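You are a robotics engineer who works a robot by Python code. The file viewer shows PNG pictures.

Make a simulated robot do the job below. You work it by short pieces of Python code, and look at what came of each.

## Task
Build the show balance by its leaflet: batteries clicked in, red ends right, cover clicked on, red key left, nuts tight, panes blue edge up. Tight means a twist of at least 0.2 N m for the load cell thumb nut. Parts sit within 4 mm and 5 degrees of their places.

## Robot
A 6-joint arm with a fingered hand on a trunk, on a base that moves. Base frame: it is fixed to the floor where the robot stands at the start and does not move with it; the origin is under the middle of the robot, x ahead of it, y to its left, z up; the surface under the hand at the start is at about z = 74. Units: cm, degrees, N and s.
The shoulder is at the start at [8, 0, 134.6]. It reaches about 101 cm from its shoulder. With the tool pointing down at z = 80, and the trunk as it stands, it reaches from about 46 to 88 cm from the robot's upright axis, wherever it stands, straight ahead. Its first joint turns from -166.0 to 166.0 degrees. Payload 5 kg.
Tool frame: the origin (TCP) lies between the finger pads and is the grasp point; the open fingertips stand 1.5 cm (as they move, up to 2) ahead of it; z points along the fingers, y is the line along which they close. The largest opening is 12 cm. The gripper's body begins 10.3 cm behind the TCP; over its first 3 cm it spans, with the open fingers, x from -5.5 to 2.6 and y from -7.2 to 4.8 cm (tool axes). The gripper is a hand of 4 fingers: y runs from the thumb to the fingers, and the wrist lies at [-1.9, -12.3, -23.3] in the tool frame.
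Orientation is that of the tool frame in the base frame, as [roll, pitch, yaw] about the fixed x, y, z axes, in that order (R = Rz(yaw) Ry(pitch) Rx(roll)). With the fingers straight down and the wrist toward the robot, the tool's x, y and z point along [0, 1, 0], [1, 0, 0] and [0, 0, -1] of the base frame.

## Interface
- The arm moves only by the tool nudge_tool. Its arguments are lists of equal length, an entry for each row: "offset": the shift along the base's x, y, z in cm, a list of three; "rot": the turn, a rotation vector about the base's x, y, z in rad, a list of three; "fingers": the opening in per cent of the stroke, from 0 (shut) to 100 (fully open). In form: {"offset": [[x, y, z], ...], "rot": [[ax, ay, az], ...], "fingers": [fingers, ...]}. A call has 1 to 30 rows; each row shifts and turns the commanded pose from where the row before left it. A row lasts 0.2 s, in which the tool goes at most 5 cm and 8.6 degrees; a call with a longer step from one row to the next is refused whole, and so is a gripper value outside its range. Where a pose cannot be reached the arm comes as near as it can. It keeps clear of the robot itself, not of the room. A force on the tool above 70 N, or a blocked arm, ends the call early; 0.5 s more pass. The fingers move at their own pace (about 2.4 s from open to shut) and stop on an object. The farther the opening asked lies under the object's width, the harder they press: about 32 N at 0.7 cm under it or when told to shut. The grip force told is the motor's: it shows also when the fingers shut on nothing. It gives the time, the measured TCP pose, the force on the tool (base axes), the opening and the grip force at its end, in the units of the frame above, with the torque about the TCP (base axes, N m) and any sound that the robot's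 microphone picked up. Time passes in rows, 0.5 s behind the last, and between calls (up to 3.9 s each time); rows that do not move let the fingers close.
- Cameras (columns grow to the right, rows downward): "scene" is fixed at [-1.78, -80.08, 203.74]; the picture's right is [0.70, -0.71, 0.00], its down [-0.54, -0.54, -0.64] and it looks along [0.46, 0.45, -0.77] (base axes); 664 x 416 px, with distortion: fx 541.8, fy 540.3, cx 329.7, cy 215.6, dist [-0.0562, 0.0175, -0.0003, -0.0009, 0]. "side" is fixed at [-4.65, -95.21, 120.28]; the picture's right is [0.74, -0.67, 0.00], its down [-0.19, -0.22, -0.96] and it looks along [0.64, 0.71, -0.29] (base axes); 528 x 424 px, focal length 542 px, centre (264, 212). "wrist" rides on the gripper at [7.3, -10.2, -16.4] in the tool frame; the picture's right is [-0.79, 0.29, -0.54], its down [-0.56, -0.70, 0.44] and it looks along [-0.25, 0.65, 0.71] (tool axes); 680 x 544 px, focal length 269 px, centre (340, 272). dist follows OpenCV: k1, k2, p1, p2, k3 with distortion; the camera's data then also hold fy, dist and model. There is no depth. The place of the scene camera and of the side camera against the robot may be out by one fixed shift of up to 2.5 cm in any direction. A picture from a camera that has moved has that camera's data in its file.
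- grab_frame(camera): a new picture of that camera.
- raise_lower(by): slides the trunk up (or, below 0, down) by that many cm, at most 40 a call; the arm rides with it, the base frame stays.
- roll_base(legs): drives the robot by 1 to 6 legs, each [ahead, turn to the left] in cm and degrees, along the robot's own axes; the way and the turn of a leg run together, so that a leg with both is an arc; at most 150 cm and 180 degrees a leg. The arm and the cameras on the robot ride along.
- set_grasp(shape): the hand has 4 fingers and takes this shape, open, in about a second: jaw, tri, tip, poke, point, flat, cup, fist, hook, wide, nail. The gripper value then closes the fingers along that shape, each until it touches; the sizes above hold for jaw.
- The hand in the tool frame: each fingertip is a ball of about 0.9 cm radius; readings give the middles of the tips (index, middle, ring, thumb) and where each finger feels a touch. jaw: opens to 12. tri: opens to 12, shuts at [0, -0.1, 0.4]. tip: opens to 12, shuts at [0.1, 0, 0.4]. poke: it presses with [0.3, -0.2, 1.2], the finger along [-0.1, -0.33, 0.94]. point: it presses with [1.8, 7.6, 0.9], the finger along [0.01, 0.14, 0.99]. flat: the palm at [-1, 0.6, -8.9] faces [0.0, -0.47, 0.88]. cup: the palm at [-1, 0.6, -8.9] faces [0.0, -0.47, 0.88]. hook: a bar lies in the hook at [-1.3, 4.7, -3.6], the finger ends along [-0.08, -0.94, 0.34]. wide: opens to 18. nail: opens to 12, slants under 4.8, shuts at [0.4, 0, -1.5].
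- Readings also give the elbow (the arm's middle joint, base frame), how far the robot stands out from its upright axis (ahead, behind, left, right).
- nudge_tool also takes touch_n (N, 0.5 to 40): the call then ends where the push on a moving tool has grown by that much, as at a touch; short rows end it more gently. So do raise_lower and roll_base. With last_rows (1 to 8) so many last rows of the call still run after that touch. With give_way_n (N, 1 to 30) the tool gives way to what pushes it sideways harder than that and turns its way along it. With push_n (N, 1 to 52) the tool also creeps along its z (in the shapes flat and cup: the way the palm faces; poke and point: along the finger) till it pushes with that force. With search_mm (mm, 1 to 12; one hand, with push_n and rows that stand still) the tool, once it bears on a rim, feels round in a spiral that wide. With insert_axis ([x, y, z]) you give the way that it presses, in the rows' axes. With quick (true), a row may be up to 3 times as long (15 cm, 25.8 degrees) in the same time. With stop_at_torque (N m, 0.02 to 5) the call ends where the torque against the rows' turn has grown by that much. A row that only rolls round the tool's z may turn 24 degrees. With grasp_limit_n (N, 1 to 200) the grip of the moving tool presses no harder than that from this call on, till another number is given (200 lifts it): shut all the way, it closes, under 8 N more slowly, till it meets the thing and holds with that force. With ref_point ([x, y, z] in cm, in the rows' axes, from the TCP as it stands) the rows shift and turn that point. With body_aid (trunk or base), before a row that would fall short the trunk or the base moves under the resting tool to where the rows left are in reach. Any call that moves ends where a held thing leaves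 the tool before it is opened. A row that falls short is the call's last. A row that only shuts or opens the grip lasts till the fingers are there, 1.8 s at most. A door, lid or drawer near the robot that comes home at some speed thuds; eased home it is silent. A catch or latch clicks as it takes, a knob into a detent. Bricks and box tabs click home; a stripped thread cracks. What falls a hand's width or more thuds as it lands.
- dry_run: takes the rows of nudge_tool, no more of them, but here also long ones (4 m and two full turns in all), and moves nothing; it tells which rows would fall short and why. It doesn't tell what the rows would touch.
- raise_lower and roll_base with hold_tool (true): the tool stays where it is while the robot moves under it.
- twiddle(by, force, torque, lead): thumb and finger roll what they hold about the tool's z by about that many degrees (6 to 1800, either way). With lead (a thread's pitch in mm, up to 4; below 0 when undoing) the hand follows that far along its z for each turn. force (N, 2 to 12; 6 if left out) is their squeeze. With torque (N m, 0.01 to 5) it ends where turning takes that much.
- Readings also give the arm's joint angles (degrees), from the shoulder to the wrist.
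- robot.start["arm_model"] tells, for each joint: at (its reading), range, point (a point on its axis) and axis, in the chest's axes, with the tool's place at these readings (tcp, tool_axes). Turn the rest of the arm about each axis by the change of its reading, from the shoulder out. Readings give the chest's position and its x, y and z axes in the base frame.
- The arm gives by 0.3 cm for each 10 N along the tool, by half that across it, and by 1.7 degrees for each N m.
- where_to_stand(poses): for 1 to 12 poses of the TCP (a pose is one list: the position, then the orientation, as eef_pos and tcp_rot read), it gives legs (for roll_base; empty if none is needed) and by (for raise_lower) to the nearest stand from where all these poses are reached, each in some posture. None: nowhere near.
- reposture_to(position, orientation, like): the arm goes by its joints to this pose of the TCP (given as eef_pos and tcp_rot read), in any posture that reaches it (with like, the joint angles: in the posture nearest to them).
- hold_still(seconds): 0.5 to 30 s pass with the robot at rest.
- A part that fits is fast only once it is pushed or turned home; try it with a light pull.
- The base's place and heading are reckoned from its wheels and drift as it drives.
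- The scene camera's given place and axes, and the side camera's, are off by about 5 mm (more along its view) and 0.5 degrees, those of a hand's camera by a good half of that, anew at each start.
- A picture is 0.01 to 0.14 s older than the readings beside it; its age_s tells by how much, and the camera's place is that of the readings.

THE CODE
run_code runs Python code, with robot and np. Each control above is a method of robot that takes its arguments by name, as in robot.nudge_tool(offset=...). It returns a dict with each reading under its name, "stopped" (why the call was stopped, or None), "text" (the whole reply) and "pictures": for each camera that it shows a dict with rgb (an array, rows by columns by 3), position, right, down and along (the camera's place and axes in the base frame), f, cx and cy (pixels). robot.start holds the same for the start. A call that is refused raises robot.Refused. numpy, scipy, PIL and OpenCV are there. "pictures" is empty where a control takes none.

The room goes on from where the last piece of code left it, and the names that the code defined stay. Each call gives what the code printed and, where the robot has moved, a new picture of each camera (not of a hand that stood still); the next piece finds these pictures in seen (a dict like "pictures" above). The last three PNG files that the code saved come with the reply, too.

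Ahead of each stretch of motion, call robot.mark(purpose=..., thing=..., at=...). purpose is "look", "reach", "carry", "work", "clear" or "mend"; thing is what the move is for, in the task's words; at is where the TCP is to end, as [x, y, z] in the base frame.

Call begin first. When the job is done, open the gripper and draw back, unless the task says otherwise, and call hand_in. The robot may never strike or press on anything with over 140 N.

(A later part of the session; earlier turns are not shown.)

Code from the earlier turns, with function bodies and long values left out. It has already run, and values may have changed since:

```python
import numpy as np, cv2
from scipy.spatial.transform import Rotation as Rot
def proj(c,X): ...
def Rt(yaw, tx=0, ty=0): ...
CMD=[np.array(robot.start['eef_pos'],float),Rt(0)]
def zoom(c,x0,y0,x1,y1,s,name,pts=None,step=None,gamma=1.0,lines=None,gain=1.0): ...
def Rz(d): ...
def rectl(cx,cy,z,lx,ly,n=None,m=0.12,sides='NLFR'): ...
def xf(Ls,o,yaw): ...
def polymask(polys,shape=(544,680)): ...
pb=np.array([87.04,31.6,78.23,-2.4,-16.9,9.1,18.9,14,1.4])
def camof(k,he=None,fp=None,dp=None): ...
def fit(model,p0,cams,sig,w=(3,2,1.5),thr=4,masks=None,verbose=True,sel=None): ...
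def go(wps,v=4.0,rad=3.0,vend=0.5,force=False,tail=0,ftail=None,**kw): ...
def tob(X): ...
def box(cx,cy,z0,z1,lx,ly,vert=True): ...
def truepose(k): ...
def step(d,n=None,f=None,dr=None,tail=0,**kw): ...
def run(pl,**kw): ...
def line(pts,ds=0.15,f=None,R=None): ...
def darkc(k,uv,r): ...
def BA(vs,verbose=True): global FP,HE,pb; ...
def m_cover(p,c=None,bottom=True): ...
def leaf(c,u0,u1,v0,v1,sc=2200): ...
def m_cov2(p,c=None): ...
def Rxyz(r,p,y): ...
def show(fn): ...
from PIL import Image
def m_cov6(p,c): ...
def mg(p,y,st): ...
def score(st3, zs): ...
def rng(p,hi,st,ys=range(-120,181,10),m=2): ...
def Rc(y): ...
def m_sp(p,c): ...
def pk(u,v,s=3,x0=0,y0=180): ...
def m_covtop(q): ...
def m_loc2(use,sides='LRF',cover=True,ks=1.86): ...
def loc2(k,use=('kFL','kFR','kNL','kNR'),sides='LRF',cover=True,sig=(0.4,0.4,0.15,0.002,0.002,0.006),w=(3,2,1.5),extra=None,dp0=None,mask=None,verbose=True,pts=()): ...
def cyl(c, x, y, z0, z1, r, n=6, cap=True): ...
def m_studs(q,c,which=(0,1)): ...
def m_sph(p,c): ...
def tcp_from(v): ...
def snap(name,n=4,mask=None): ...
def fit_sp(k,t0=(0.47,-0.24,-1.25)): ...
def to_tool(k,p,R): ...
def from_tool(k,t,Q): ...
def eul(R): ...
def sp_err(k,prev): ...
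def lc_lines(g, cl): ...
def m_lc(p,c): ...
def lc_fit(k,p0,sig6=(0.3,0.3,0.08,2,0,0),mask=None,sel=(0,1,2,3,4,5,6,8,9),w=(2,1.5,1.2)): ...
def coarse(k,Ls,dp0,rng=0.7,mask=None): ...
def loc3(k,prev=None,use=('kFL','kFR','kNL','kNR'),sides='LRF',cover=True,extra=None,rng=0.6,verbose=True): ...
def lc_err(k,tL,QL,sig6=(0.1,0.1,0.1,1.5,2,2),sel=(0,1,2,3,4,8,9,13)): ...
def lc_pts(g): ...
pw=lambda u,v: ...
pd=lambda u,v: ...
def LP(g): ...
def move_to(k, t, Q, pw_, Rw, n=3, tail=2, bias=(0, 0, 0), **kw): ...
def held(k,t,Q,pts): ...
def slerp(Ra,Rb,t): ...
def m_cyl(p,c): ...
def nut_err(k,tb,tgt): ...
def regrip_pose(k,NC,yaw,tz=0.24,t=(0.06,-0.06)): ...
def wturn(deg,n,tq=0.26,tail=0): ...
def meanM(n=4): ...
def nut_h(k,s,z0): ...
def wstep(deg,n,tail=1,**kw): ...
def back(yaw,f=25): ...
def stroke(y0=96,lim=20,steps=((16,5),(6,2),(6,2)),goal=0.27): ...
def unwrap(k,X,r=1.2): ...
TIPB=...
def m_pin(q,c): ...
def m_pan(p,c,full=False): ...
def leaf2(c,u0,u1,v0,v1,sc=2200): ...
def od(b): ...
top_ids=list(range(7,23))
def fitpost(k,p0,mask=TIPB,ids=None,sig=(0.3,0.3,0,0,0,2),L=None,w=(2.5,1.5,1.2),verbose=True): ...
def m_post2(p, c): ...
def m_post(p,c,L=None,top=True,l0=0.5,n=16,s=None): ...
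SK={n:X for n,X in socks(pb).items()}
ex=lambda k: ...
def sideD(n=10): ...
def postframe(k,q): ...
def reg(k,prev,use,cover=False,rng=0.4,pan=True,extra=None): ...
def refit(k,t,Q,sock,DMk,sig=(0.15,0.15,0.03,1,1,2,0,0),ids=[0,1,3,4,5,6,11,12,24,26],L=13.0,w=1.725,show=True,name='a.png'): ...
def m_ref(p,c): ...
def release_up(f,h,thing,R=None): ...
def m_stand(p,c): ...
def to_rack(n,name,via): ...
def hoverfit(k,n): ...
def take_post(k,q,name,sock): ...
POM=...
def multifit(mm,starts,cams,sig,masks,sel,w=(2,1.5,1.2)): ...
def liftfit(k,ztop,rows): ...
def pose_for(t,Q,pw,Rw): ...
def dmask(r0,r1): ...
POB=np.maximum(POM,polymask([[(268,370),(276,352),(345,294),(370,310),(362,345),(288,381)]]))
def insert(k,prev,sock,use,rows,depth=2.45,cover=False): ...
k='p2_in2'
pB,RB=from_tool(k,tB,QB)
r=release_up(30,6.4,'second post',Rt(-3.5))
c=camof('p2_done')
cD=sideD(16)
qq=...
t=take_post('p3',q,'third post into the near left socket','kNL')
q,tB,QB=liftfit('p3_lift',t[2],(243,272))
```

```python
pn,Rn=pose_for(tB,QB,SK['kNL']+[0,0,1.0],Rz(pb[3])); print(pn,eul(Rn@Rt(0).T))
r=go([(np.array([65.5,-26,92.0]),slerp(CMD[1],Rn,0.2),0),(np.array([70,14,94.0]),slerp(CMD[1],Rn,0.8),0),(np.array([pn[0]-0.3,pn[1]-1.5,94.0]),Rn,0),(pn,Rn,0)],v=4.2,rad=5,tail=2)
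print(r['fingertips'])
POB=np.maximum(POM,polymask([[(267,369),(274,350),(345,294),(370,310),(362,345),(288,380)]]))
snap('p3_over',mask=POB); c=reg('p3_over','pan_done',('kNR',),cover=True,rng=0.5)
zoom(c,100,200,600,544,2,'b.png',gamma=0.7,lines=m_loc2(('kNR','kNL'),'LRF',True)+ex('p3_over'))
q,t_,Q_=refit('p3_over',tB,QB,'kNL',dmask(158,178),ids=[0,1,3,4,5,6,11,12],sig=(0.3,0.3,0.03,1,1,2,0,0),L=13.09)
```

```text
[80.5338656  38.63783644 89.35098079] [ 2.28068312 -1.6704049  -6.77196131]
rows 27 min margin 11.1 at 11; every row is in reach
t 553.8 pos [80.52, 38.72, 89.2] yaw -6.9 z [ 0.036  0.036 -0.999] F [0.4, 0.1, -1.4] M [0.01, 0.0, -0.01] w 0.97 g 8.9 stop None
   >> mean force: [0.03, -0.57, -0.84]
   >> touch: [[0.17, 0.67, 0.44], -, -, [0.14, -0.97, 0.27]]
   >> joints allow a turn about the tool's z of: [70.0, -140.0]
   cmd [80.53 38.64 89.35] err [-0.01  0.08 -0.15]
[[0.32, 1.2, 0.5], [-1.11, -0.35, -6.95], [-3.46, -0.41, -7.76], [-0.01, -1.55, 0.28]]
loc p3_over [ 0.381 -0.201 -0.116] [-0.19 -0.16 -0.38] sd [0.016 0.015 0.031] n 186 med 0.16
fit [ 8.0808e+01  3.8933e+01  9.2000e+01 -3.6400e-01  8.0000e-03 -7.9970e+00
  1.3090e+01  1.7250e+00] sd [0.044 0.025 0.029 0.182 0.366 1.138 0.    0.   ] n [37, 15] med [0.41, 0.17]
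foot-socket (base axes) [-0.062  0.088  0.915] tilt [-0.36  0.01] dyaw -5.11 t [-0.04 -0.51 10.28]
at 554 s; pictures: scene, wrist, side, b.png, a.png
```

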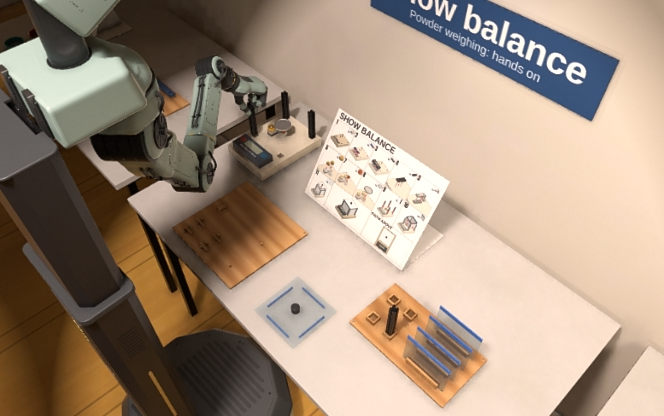

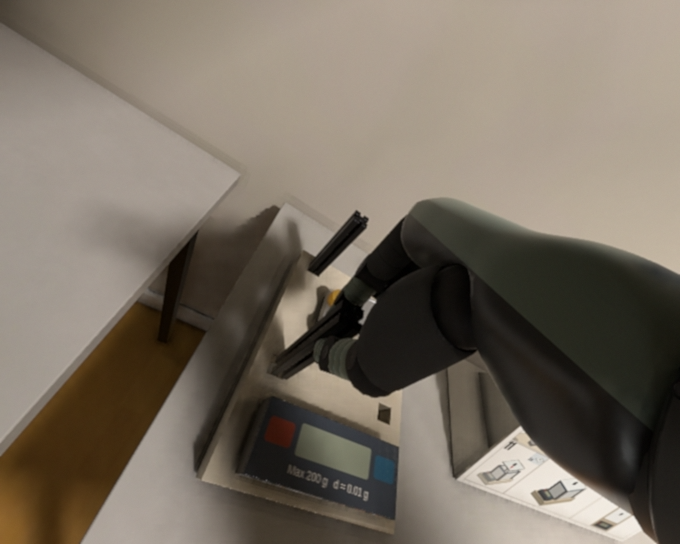

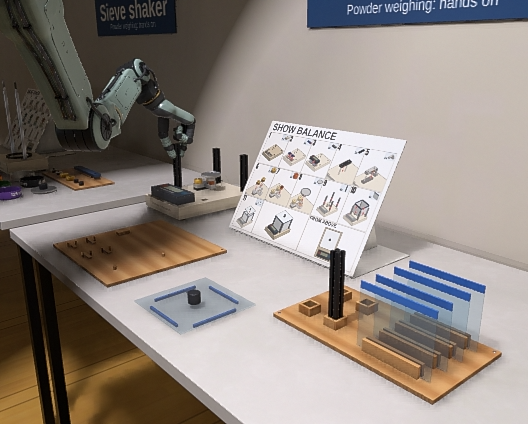

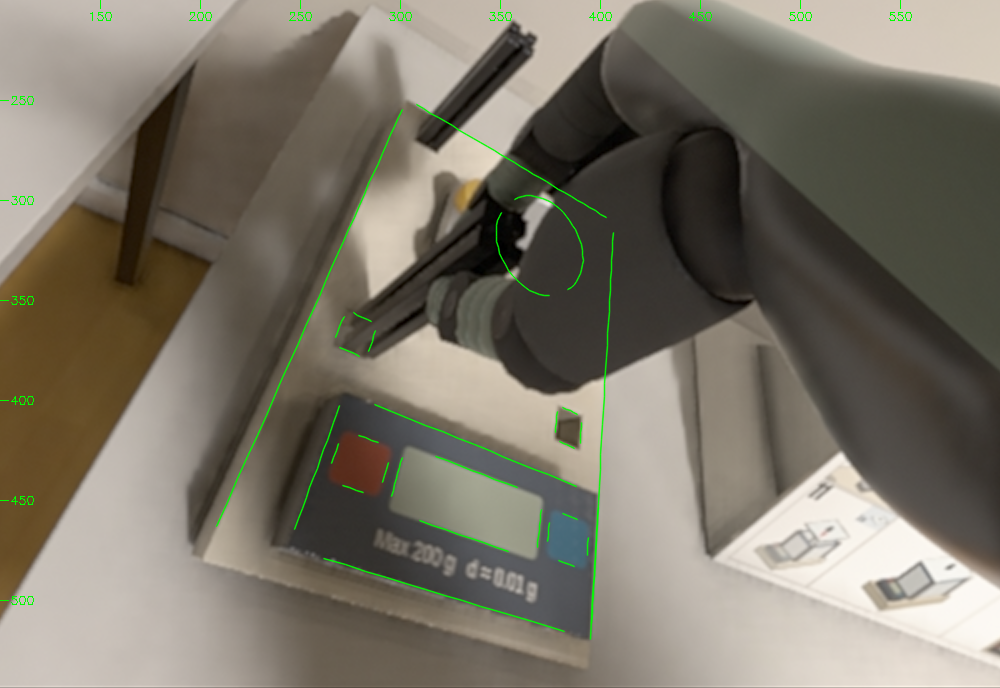

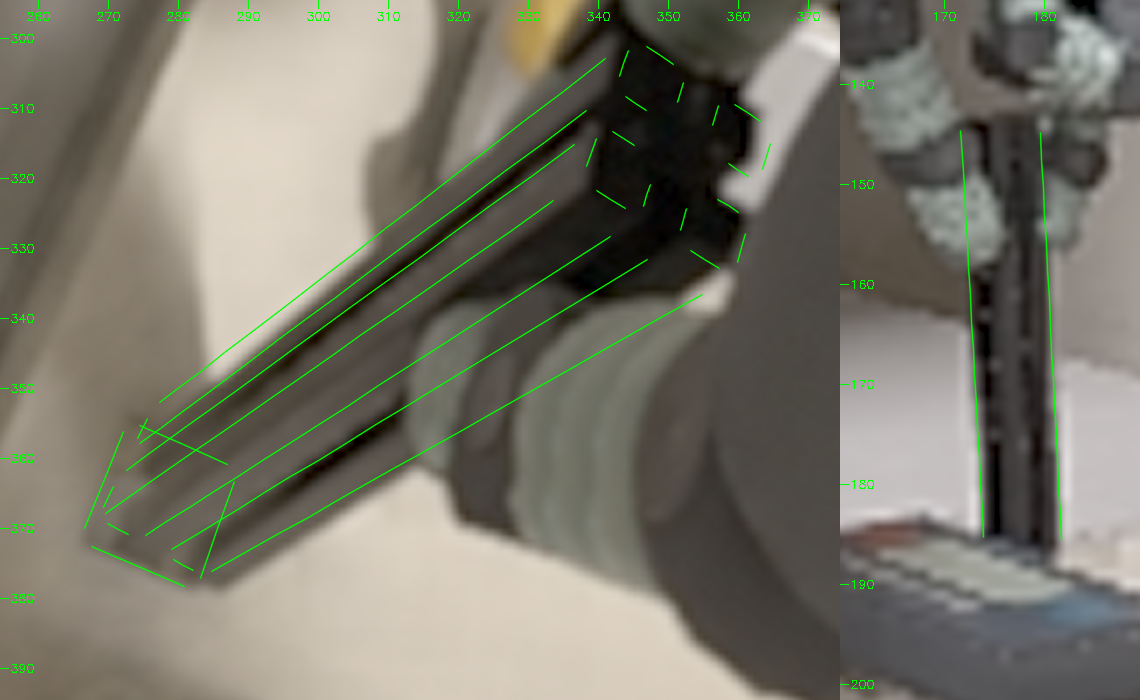

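```python
def refit(k,t,Q,sock,DMk,sig=(0.3,0.3,0.03,1.5,1.5,2,0,0),ids=[0,1,3,4,5,6,11,12],L=13.09,w=1.725,multi=True,name='a.png'):
    c=camof(k); cD=sideD(16); pB,RB=from_tool(k,t,Q); top=pB+RB@[0,0,L]; st=[]
    for a in ((-0.12,0,0.12) if multi else (0,)):
        for b in ((-0.45,-0.3,-0.15,0,0.15,0.3) if multi else (0,)):
            T=top+a*np.array([0.58,0.81,0]); B=pB+b*np.array([0.58,0.81,0]); v=(T-B)/L
            st.append(np.r_[T,np.degrees(-v[1]),np.degrees(v[0]),0,L,w]); y=eul(RB)[2]; vv=Rz(-y)@v; st[-1][3:6]=[np.degrees(-vv[1]),np.degrees(vv[0]),y]
    q=multifit(m_post2,st,[c,cD],sig,[POM,DMk],[ids,[0,1]])
    t2,Q2=postframe(k,q); pB,RB=from_tool(k,t2,Q2); print('foot-socket (base axes)',((pB-SK[sock])@Rz(pb[3])).round(3),'tilt',q[3:5].round(2),'dyaw %.2f'%(q[5]-pb[3]),'t',t2.round(2))
    A=zoom(c,255,295,375,395,7,None,gamma=0.55,lines=m_post2(q,c)+xf(rectl(0,0,0,1.86,1.86,n=3,m=0.1),SK[sock],pb[3]))
    u=proj(cD,q[:3])[0]; B=zoom(cD,u[0]-15,u[1]-10,u[0]+15,u[1]+60,10,None,gamma=0.6,lines=m_post2(q,cD)[:2])
    Image.fromarray(np.hstack([A,B[:700]])).save(name)
    return q,t2,Q2
q,t_,Q_=refit('p3_over',tB,QB,'kNL',dmask(160,183))
```

```text
best score 59.0
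fit [80.913 38.975 92.012 -1.788  1.386 -3.018 13.09   1.725] sd [0.037 0.022 0.03  0.16  0.281 0.79  0.    0.   ] n [64, 17] med [0.24, 0.15]
foot-socket (base axes) [-0.268 -0.19   0.937] tilt [-1.79  1.39] dyaw -0.13 t [-0.33 -0.69 10.24]
at 554 s; pictures: a.png
```

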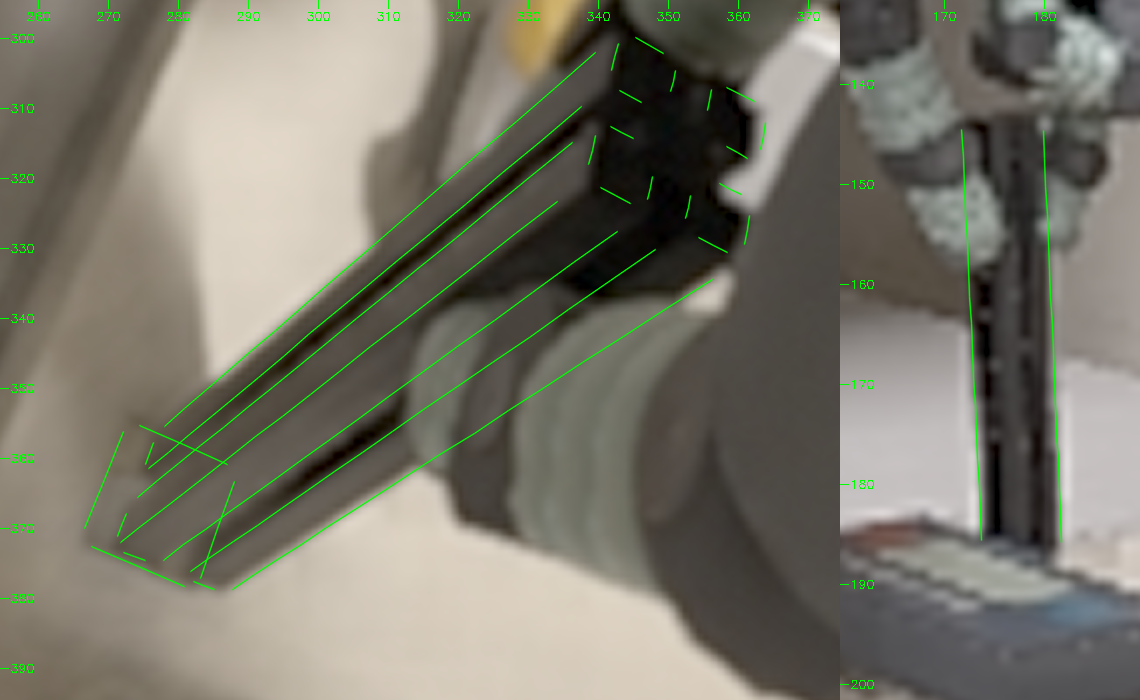

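```python
tB,QB=t_,Q_
r=move_to('p3_over',tB,QB,SK['kNL']+[-0.02,0,0.35],Rz(pb[3]),n=3,tail=1)
snap('p3_near',mask=POB); c=reg('p3_near','p3_over',('kNR',),cover=True,rng=0.3,pan=False)
q,t_,Q_=refit('p3_near',tB,QB,'kNL',dmask(162,183))
def sockzoom(k,s,name='b.png'):
    c=camof(k); u=proj(c,SK[s])[0]
    zoom(c,u[0]-20,u[1]-20,u[0]+20,u[1]+20,15,name,gamma=0.8,gain=1.6,pts=proj(c,xf([box(0,0,0,0,1.86,1.86)[0][:4]],SK[s],pb[3])[0]))
sockzoom('p3_near','kNL')
```

```text
move [-0.007 -0.13  -0.589] [ 1.71 -1.48  0.11]
t 555.1 pos [80.41, 38.46, 88.72] yaw -6.9 z [ 0.059  0.067 -0.996] F [0.3, 0.5, -1.5] M [-0.01, -0.01, 0.06] w 0.77 g 8.8 stop None
   >> touch: [[0.21, 0.69, 0.47], -, -, [0.19, -1.1, 0.26]]
   >> joints allow a turn about the tool's z of: [80.0, -140.0]
   cmd [80.53 38.51 88.76] err [-0.12 -0.05 -0.04]
loc p3_near [ 0.306 -0.189 -0.114] [-0.25 -0.12 -0.24] sd [0.015 0.014 0.032] n 184 med 0.18
best score 55.7
fit [80.662 38.949 91.402 -0.561 -1.315 -2.786 13.09   1.725] sd [0.037 0.021 0.029 0.177 0.293 0.755 0.    0.   ] n [64, 16] med [0.25, 0.13]
foot-socket (base axes) [0.101 0.051 0.321] tilt [-0.56 -1.32] dyaw 0.10 t [-0.38 -0.5  10.25]
at 555 s; pictures: scene, wrist, side, a.png, b.png
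```

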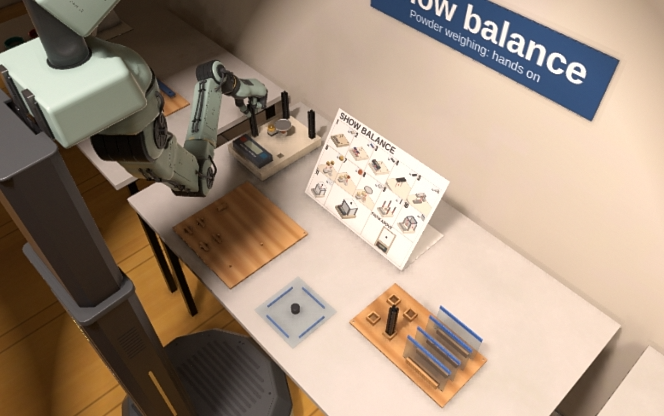

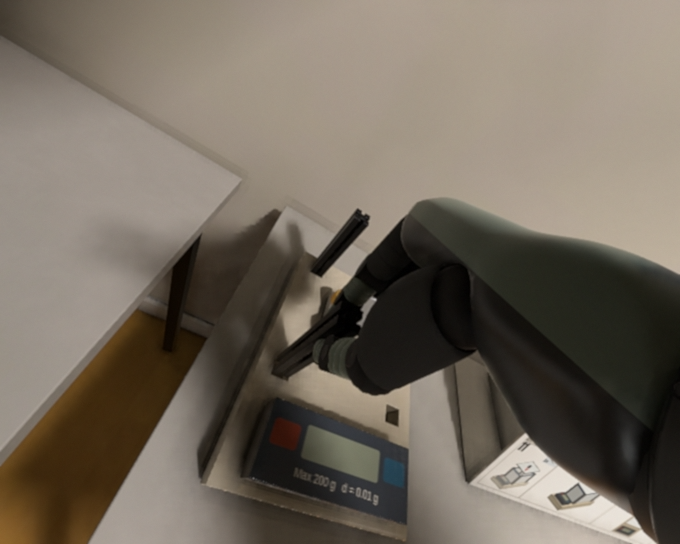

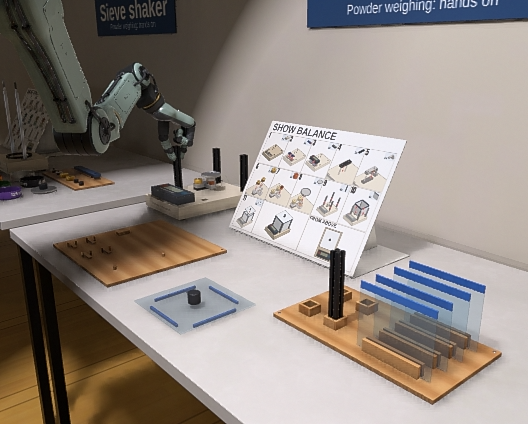

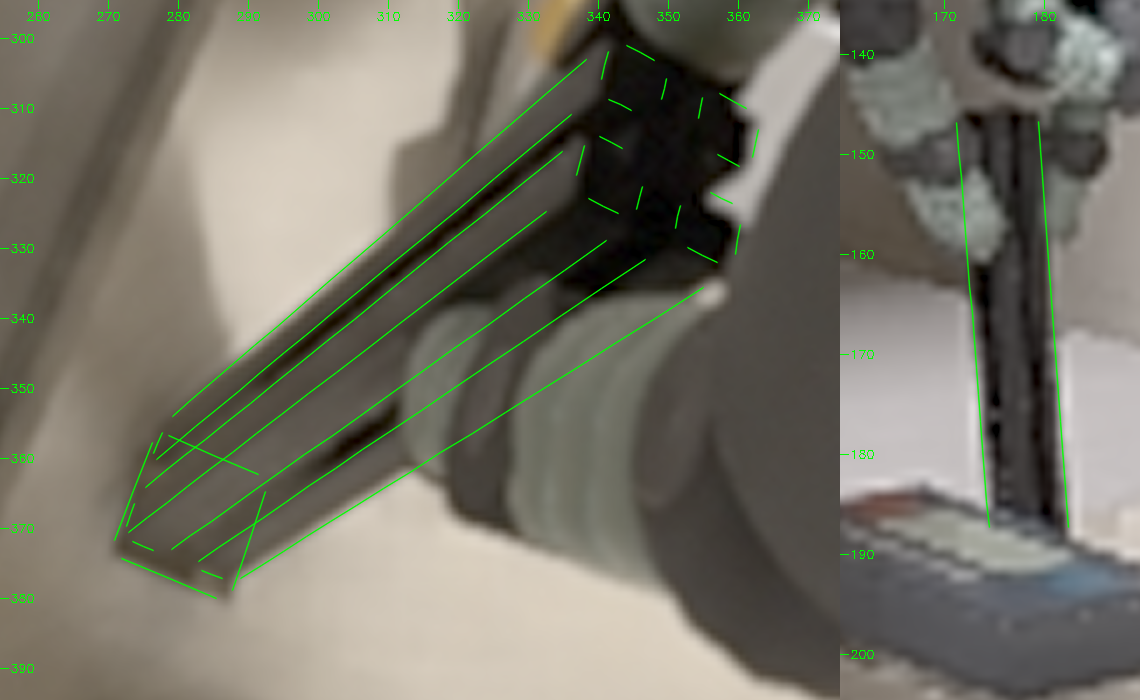

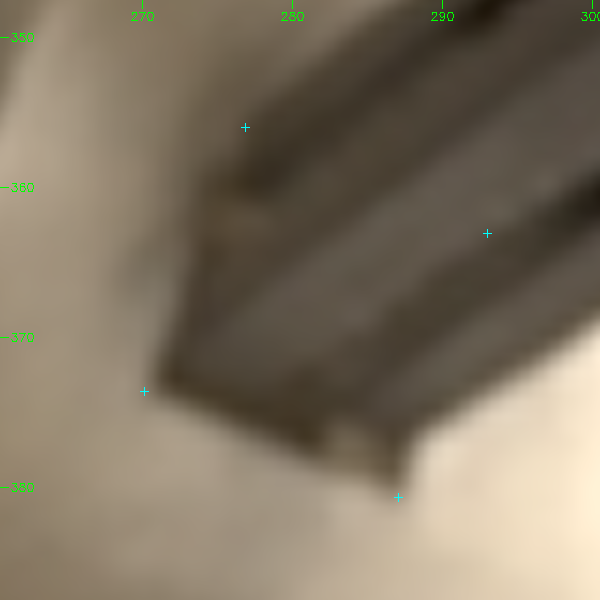

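```python
tB,QB=t_,Q_
def insert(k,prev,sock,use,rows,depth=2.5,cover=False,pan=True,aim=(-0.05,-0.01),kt=0.8):
    pT,RT_=truepose(prev); pB,RB=from_tool(prev,tB,QB); h=pB[2]-SK[sock][2]
    Rw=slerp(RB,Rz(pb[3]),kt); Rn=Rw@QB.T; pn=SK[sock]+np.r_[aim,h-0.04]-Rn@tB
    d=pn-pT; dr=np.degrees(Rot.from_matrix(Rn@RT_.T).as_rotvec()); print('move',d.round(2),dr.round(2))
    pl=step(d,n=2,dr=dr); p1,R1,_=pl[-1]; n=int((h+depth)/0.13)
    pl+=[(p1-[0,0,0.13*(i+1)],R1,0) for i in range(n)]
    r=run(pl,touch_n=2.8); print(r['fingertips'])
    snap(k,mask=POB); reg(k,prev,use,cover=cover,rng=0.3,pan=pan)
    pB,RB=from_tool(k,tB,QB); print('foot by hand',tob(pB).round(2)); sockzoom(k,sock)
    return refit(k,tB,QB,sock,dmask(*rows),sig=(0.3,0.3,0.2,1.5,1.5,2,0,0))
q,t_,Q_=insert('p3_in','p3_near','kNL',('kNR',),(168,184),cover=True,pan=False)
```

```text
move [ 0.03 -0.15 -0.04] [ 0.5   1.03 -0.08]
t 556.9 pos [80.54, 38.32, 88.4] yaw -7.0 z [ 0.045  0.072 -0.996] F [-0.7, 1.4, -0.3] M [0.0, -0.01, 0.01] w 0.81 g 9.0 stop stopped in row 6: the force on the tool changed by as much as was asked; the commanded pose now lies on the row's line, as far along as the tool got
   >> touch: [[0.22, 0.68, 0.48], -, -, [0.08, -1.11, 0.32]]
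   >> joints allow a turn about the tool's z of: [80.0, -140.0]
   >> stopped in row 6: the force on the tool changed by as much as was asked; the commanded pose now lies on the row's line, as far along as the tool got
[[0.32, 1.2, 0.5], [-1.07, -0.22, -6.96], [-3.46, -0.41, -7.76], [0.15, -1.58, 0.38]]
loc p3_in [ 0.359 -0.135 -0.024] [-0.25 -0.16 -0.25] sd [0.015 0.015 0.032] n 183 med 0.22
foot by hand [-7.01  6.9   0.11]
best score 55.2
fit [80.792 38.784 91.194 -0.905 -0.584 -2.751 13.09   1.725] sd [0.088 0.056 0.138 0.329 0.561 0.745 0.    0.   ] n [65, 12] med [0.24, 0.14]
foot-socket (base axes) [ 0.072 -0.186  0.111] tilt [-0.9  -0.58] dyaw 0.14 t [-0.46 -0.41 10.24]
at 557 s; pictures: scene, wrist, side, b.png, a.png
```

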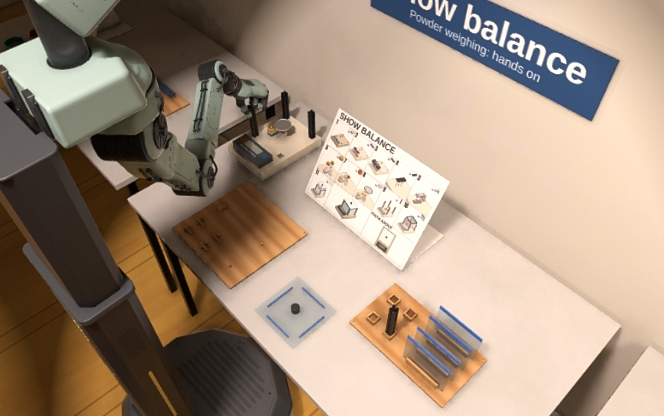

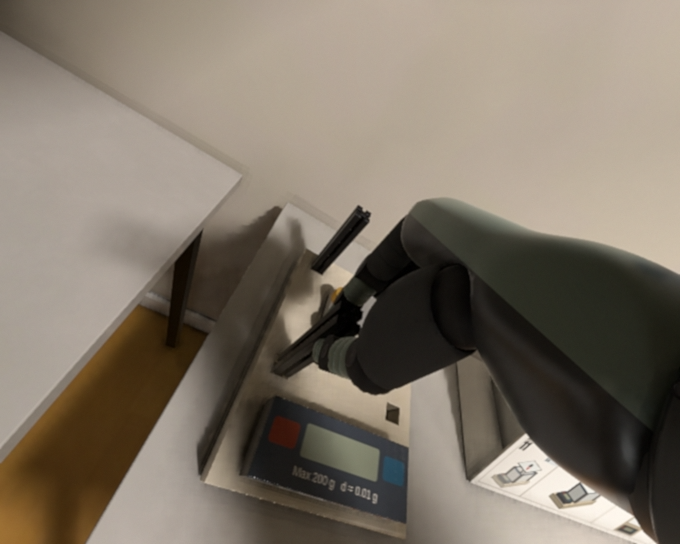

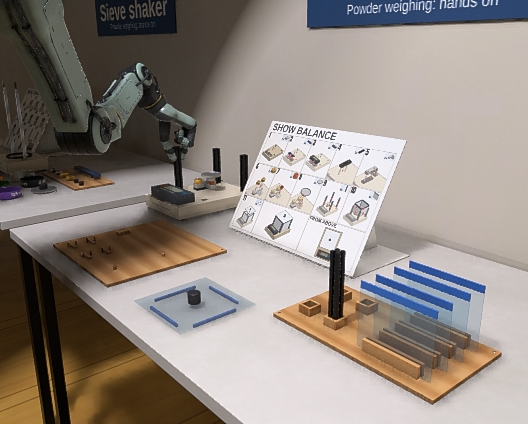

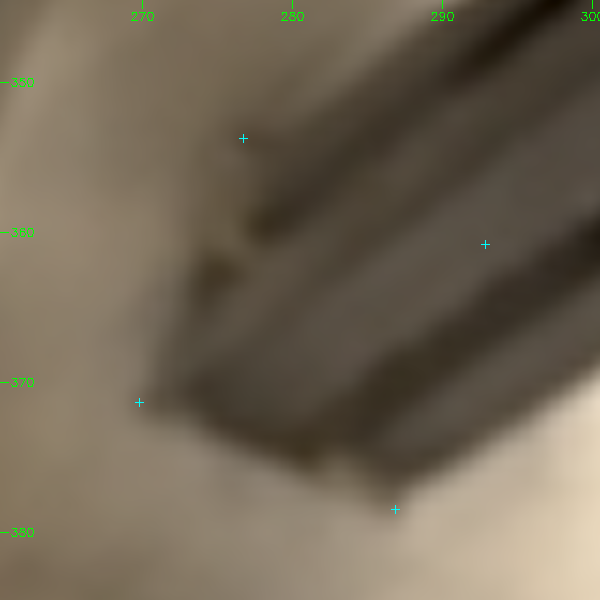

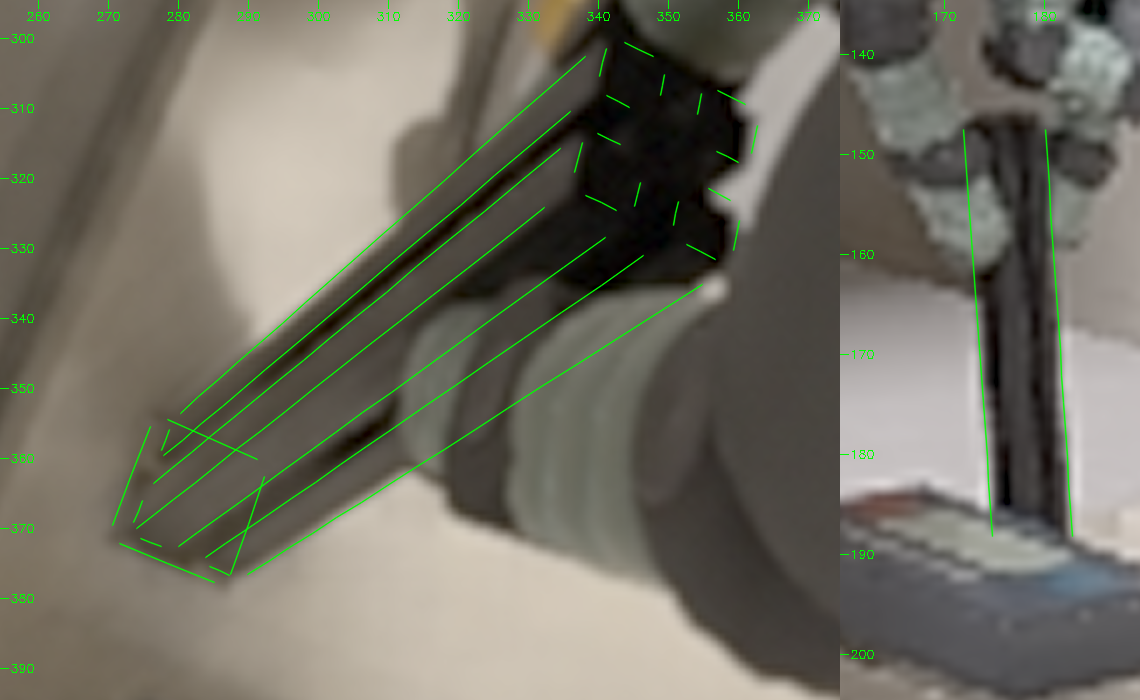

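```python
def retry(k,prev,sock,use,rows,e,cover=False,pan=True,n=21):
    e=np.r_[e,0]; p0=CMD[0].copy()
    r=run([(p0+[0,0,0.12],CMD[1],0),(p0+[0,0,0.12]+e,CMD[1],0)]+[(p0+e+[0,0,0.12-0.13*(i+1)],CMD[1],0) for i in range(n)],touch_n=3.5); print(r['fingertips'])
    snap(k,mask=POB); reg(k,prev,use,cover=cover,rng=0.3,pan=pan)
    pB,RB=from_tool(k,tB,QB); print('foot by hand',tob(pB).round(2)); sockzoom(k,sock)
    return refit(k,tB,QB,sock,dmask(*rows),sig=(0.3,0.3,0.2,1.5,1.5,2,0,0))
q,t_,Q_=retry('p3_in2','p3_in','kNL',('kNR',),(170,184),[-0.06,0.17],cover=True,pan=False)
```

```text
t 562.0 pos [80.59, 38.53, 86.34] yaw -7.0 z [ 0.045  0.072 -0.996] F [-0.4, 0.0, 0.9] M [0.04, 0.0, 0.03] w 0.85 g 8.8 stop stopped in row 23: the force on the tool changed by as much as was asked; the commanded pose now lies on the row's line, as far along as the tool got
   >> touch: [[0.3, 0.65, 0.59], -, -, [0.17, -1.09, 0.33]]
   >> joints allow a turn about the tool's z of: [70.0, -130.0]
   >> stopped in row 23: the force on the tool changed by as much as was asked; the commanded pose now lies on the row's line, as far along as the tool got
[[0.32, 1.2, 0.5], [-1.07, -0.22, -6.96], [-3.46, -0.41, -7.76], [0.12, -1.57, 0.26]]
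loc p3_in2 [ 0.432 -0.225 -0.072] [-0.1  -0.09 -0.32] sd [0.013 0.014 0.032] n 165 med 0.19
foot by hand [-7.04  7.01 -2.06]
best score 47.0
fit [80.845 38.856 88.926 -0.334  0.176 -4.392 13.09   1.725] sd [0.084 0.054 0.135 0.386 0.692 0.736 0.    0.   ] n [57, 10] med [0.27, 0.12]
foot-socket (base axes) [-0.054  0.02  -2.159] tilt [-0.33  0.18] dyaw -1.50 t [-0.38 -0.52 10.34]
at 562 s; pictures: scene, wrist, side, b.png, a.png
```

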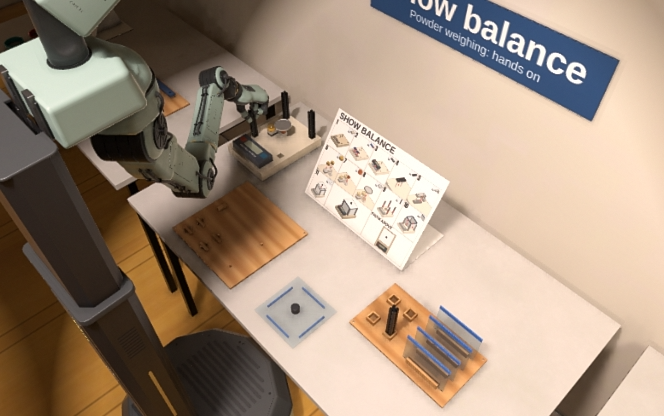

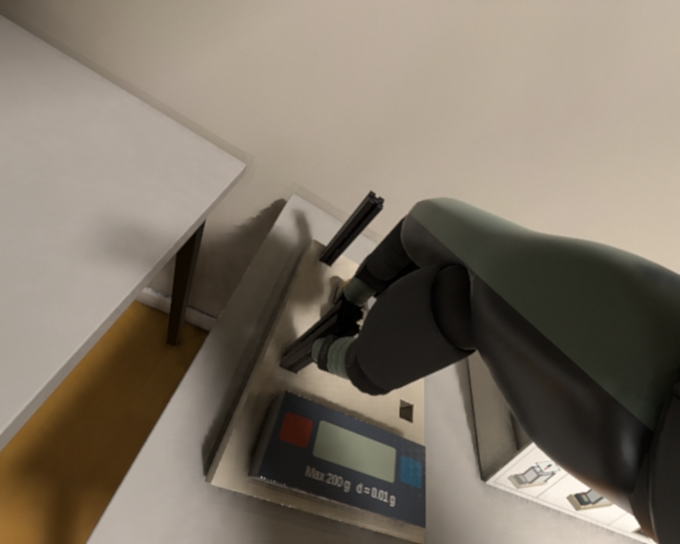

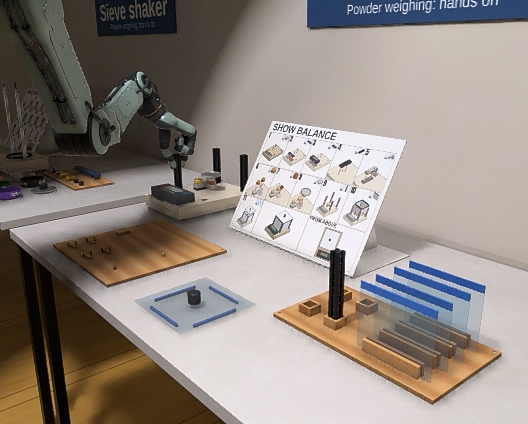

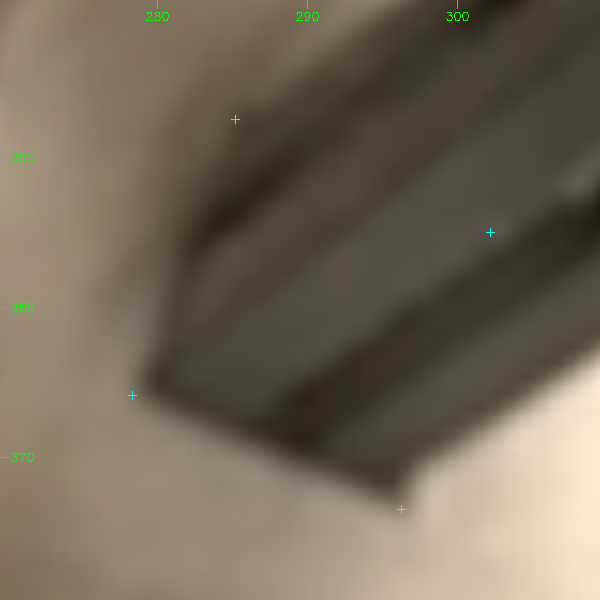

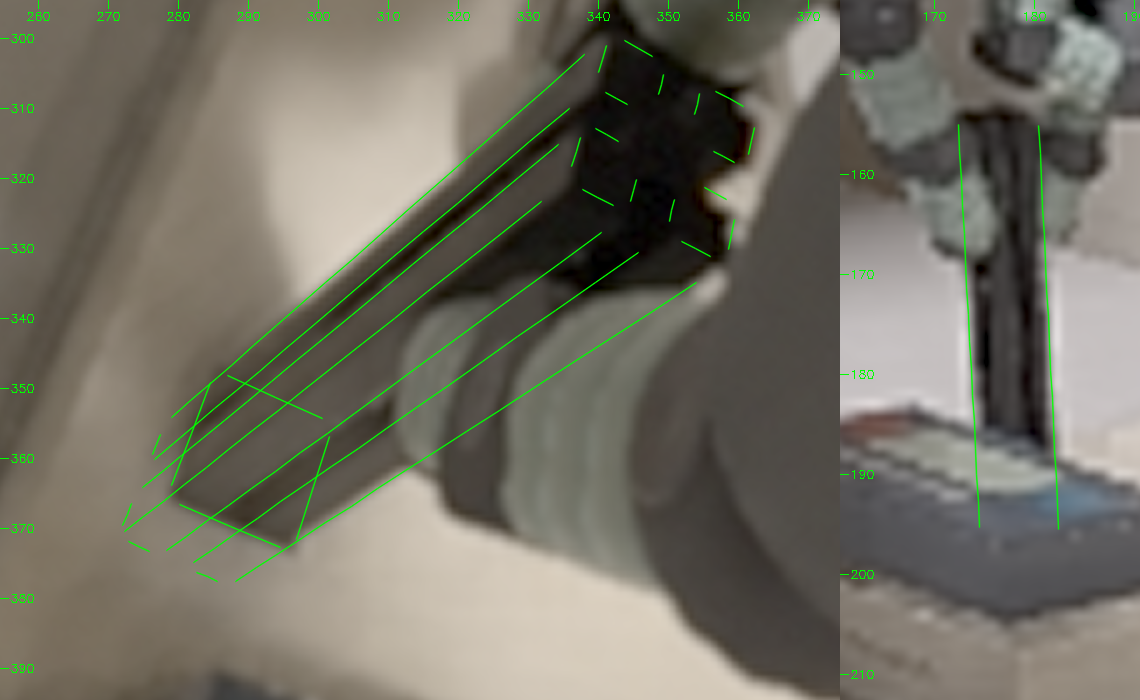

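```python
r=release_up(30,6.2,'third post',Rt(-3.5))
snap('p3_done',mask=TIPB)
to_rack('NR','fourth post',[(np.array([70,16,94.0]),Rt(-2),34)])
q=hoverfit('p4_hover','NR')
reg('p3_done','p3_over',('kNR',),cover=True,rng=0.5,pan=False)
c=camof('p3_done'); cD=sideD(16)
qq=fit(m_stand,np.r_[SK['kNL']+[0,0,11],0,0,pb[3],1.725,0.42,0.5],[c,cD],[0.3,0.3,0.3,1,1,2,0,0.1,0.1],w=(2.5,1.5,1.2),masks=[TIPB,dmask(140,184)],sel=[[0,1]+top_ids,[0,1]])
print(tob(qq[:3]),tob(qq[:3]+Rxyz(*qq[3:6])@[0,0,-11]))
```

```text
t 565.0 pos [80.4, 38.54, 92.5] yaw -3.7 z [ 0.     0.003 -1.   ] F [-0.8, -0.2, 0.0] M [0.0, -0.01, -0.01] w 4.02 g 0.1 stop None
   >> joints allow a turn about the tool's z of: [70.0, -130.0]
   cmd [80.5  38.53 92.54] err [-0.1   0.01 -0.04]
rows 24 min margin 7.8 at 10; every row is in reach
t 570.0 pos [56.78, -43.44, 90.68] yaw -1.9 z [ 0.002  0.005 -1.   ] F [0.5, -0.5, -0.5] M [0.0, 0.04, 0.01] w 3.96 g 0.0 stop None
   >> mean force: [0.54, -0.38, 0.16]
   >> joints allow a turn about the tool's z of: [130.0, -30.0]
   cmd [ 56.85 -43.5   90.8 ] err [-0.07  0.06 -0.12]
fit [ 56.862 -43.368  87.9     0.      0.     -1.699] sd [0.01  0.01  0.    0.    0.    0.806] n [60] med [0.2]
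TCP [ 56.67040565 -43.35455776  90.73492215]
loc p3_done [ 0.293 -0.174 -0.083] [-0.15 -0.23 -0.27] sd [0.022 0.022 0.036] n 175 med 0.18
fit [80.986 38.666 88.719 -0.149 -0.152 -2.308  1.725  0.388  0.496] sd [0.06  0.05  0.123 0.37  0.472 0.868 0.    0.03  0.1  ] n [60, 3] med [0.18, 0.84]
[-6.8615866   6.91186281 10.72360517] [-6.83202019  6.8834762  -0.27631847]
at 570 s; pictures: scene, wrist, side, a.png
```

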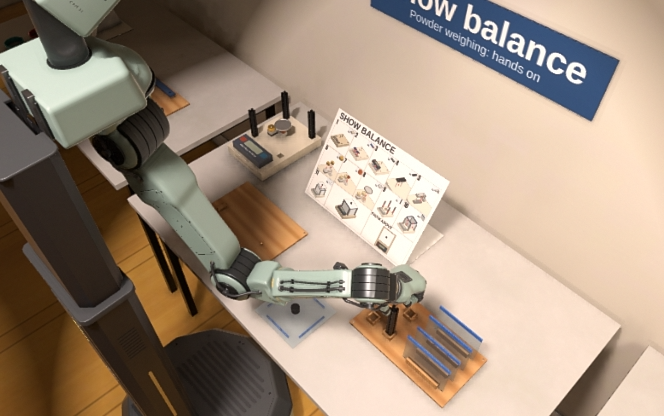

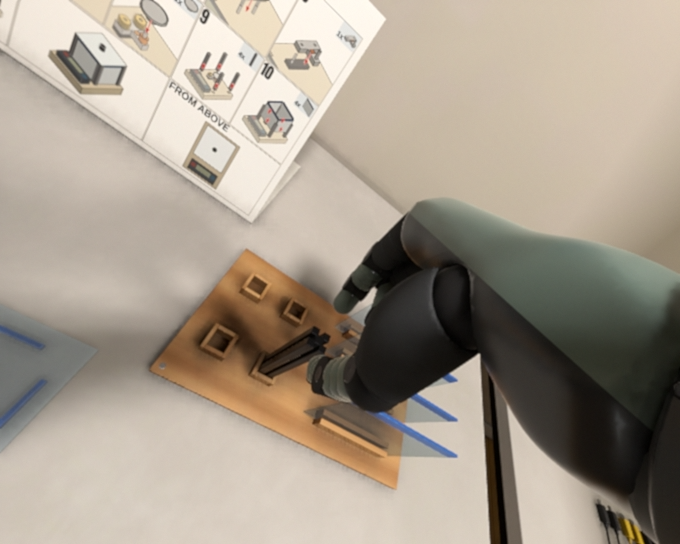

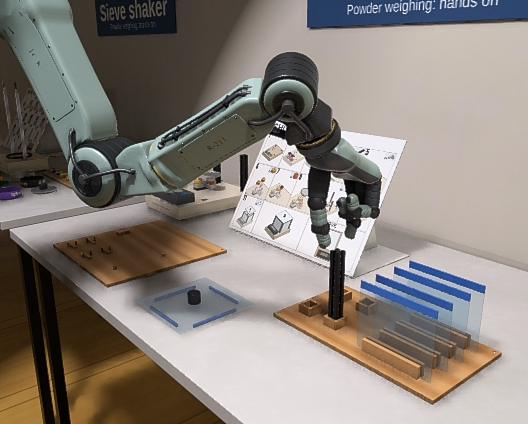

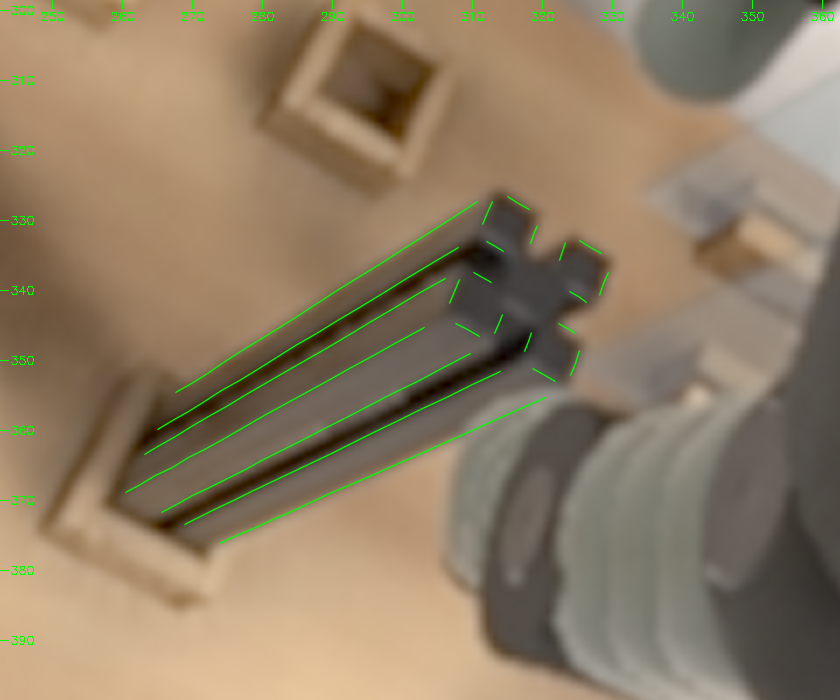

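```python
t=take_post('p4',q,'fourth post into the near right socket','kNR')
q,tB,QB=liftfit('p4_lift',t[2],(262,295))
```

```text
[ 0.39 -0.14 -5.63]
t 573.0 pos [57.16, -43.61, 85.02] yaw -2.1 z [ 0.002  0.005 -1.   ] F [-0.2, 0.3, 0.3] M [-0.01, -0.01, -0.01] w 3.02 g 0.1 stop None
   >> joints allow a turn about the tool's z of: [140.0, -50.0]
   cmd [ 57.24 -43.64  85.17] err [-0.08  0.03 -0.15]
fit [ 56.894 -43.334  87.9     0.      0.     -0.605] sd [0.029 0.023 0.    0.    0.    0.742] n [65] med [0.29]
post in tool [ 0.24 -0.23 -2.75]
t 574.7 pos [57.18, -43.61, 85.01] yaw -2.1 z [ 0.002  0.005 -1.   ] F [0.2, 0.6, -0.7] M [0.0, -0.05, 0.0] w 1.52 g 9.0 stop None
   >> mean force: [0.17, -0.07, 0.06]
   >> touch: [[0.26, 1.1, 0.39], -, -, [0.16, -0.68, 0.35]]
   >> joints allow a turn about the tool's z of: [140.0, -50.0]
[[0.24, 1.45, 0.48], [-1.09, -0.46, -6.5], [-3.32, -0.68, -7.19], [0.02, -1.52, 0.27]]
t 577.0 pos [57.33, -43.49, 89.5] yaw -2.1 z [ 0.002  0.005 -1.   ] F [0.7, -0.5, -0.5] M [0.0, -0.01, 0.01] w 1.53 g 9.4 stop None
   >> touch: [[0.16, 1.07, 0.41], -, -, [0.26, -0.69, 0.24]]
   >> joints allow a turn about the tool's z of: [130.0, -40.0]
   cmd [ 57.24 -43.64  89.67] err [ 0.09  0.15 -0.17]
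[[0.24, 1.45, 0.48], [-1.06, -0.34, -6.99], [-3.35, -0.53, -7.82], [0.1, -1.61, 0.23]]
best score 71.0
fit [ 57.531 -42.935  92.304  -2.282   2.853  -1.006  13.059   1.725  -0.141] sd [0.041 0.026 0.03  0.142 0.208 0.599 0.054 0.    0.034] n [84, 13] med [0.13, 0.23]
foot in tool [ 0.05 -0.38 10.26] top [ 0.64  0.26 -2.77]
at 577 s; pictures: scene, wrist, side, b.png, a.png
```

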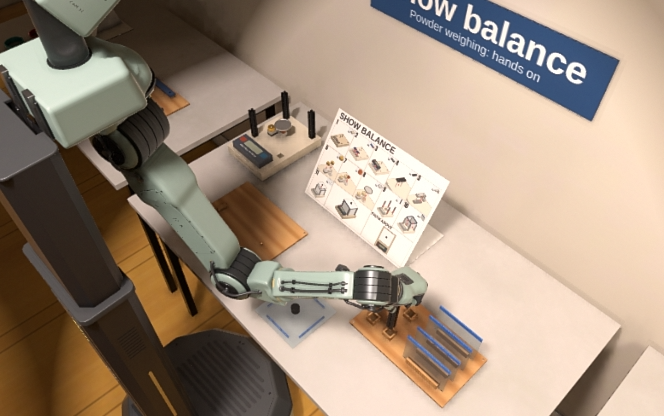

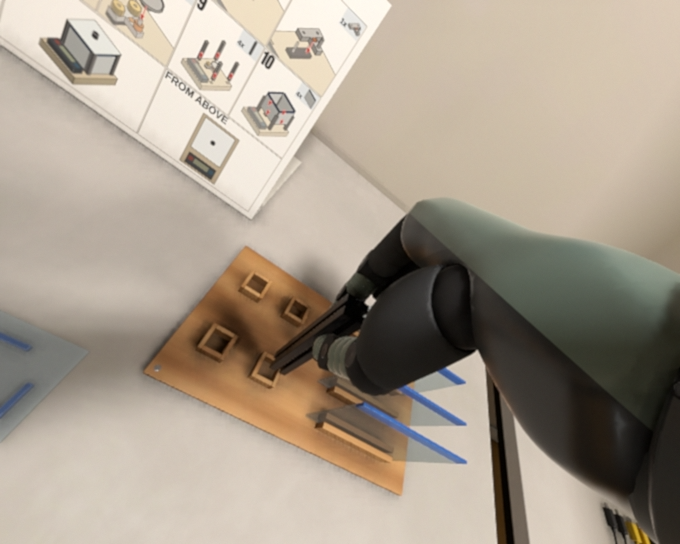

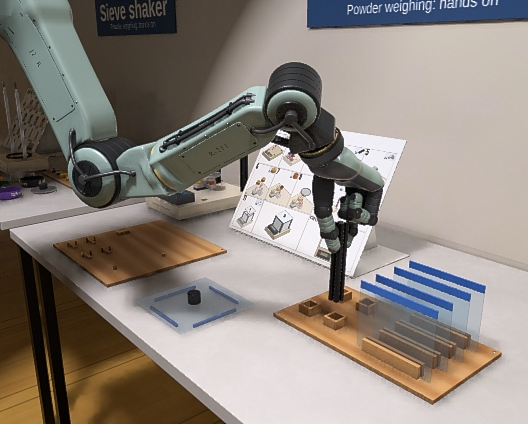

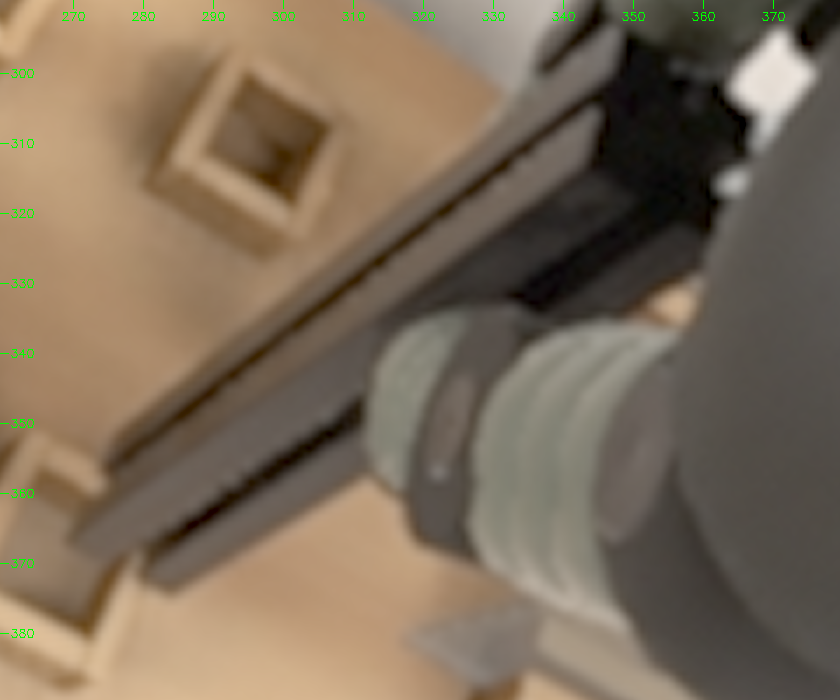

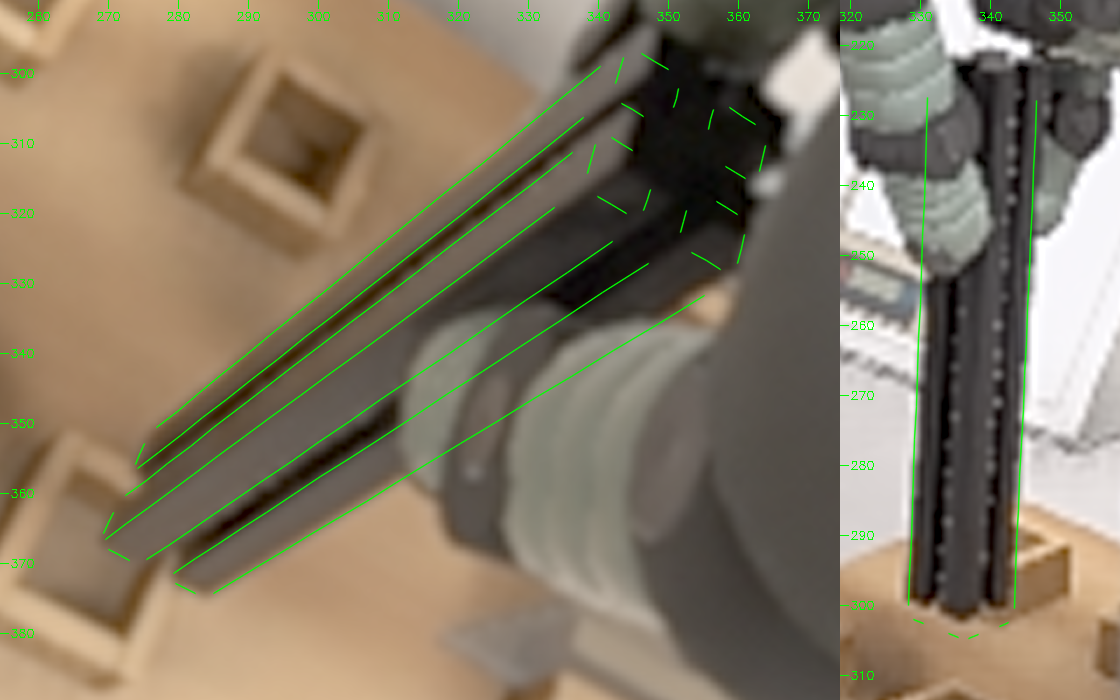

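```python
c=camof('p4_lift'); cD=sideD(16); pT,RT_=truepose('p4_lift')
def mm(p,cc):
    q=p[:8].copy()
    if cc is cD: q[:3]+=p[8]*cD['right']
    return m_post2(q,cc)
st=[np.r_[q[:3]+[a*0.81,-a*0.58,dz],q[3:],-0.2] for a in (0,0.15,0.3) for dz in (0,0.15,0.3)]
q4=multifit(mm,st,[c,cD],[0.3,0.3,0.15,2,2,2,0.03,0,0.1],[POM,dmask(262,295)],[[0,1,3,4,5,6,7,11,12,23,24,25,26],[0,1]])
zoom(c,255,285,375,385,7,'a.png',gamma=0.55,lines=mm(q4,c))
tB,QB=postframe('p4_lift',q4[:8]); print(tB,to_tool('p4_lift',q4[:3],np.eye(3))[0])
```

```text
best score 70.8
fit [ 57.55  -42.931  92.454  -2.157   3.144  -1.183  13.053   1.725  -0.113] sd [0.09  0.052 0.129 0.27  0.468 0.615 0.03  0.    0.048] n [79, 13] med [0.15, 0.16]
[ 0.08446169 -0.4307009  10.10671116] [ 0.6460906   0.27907142 -2.91531051]
at 577 s; pictures: a.png
```

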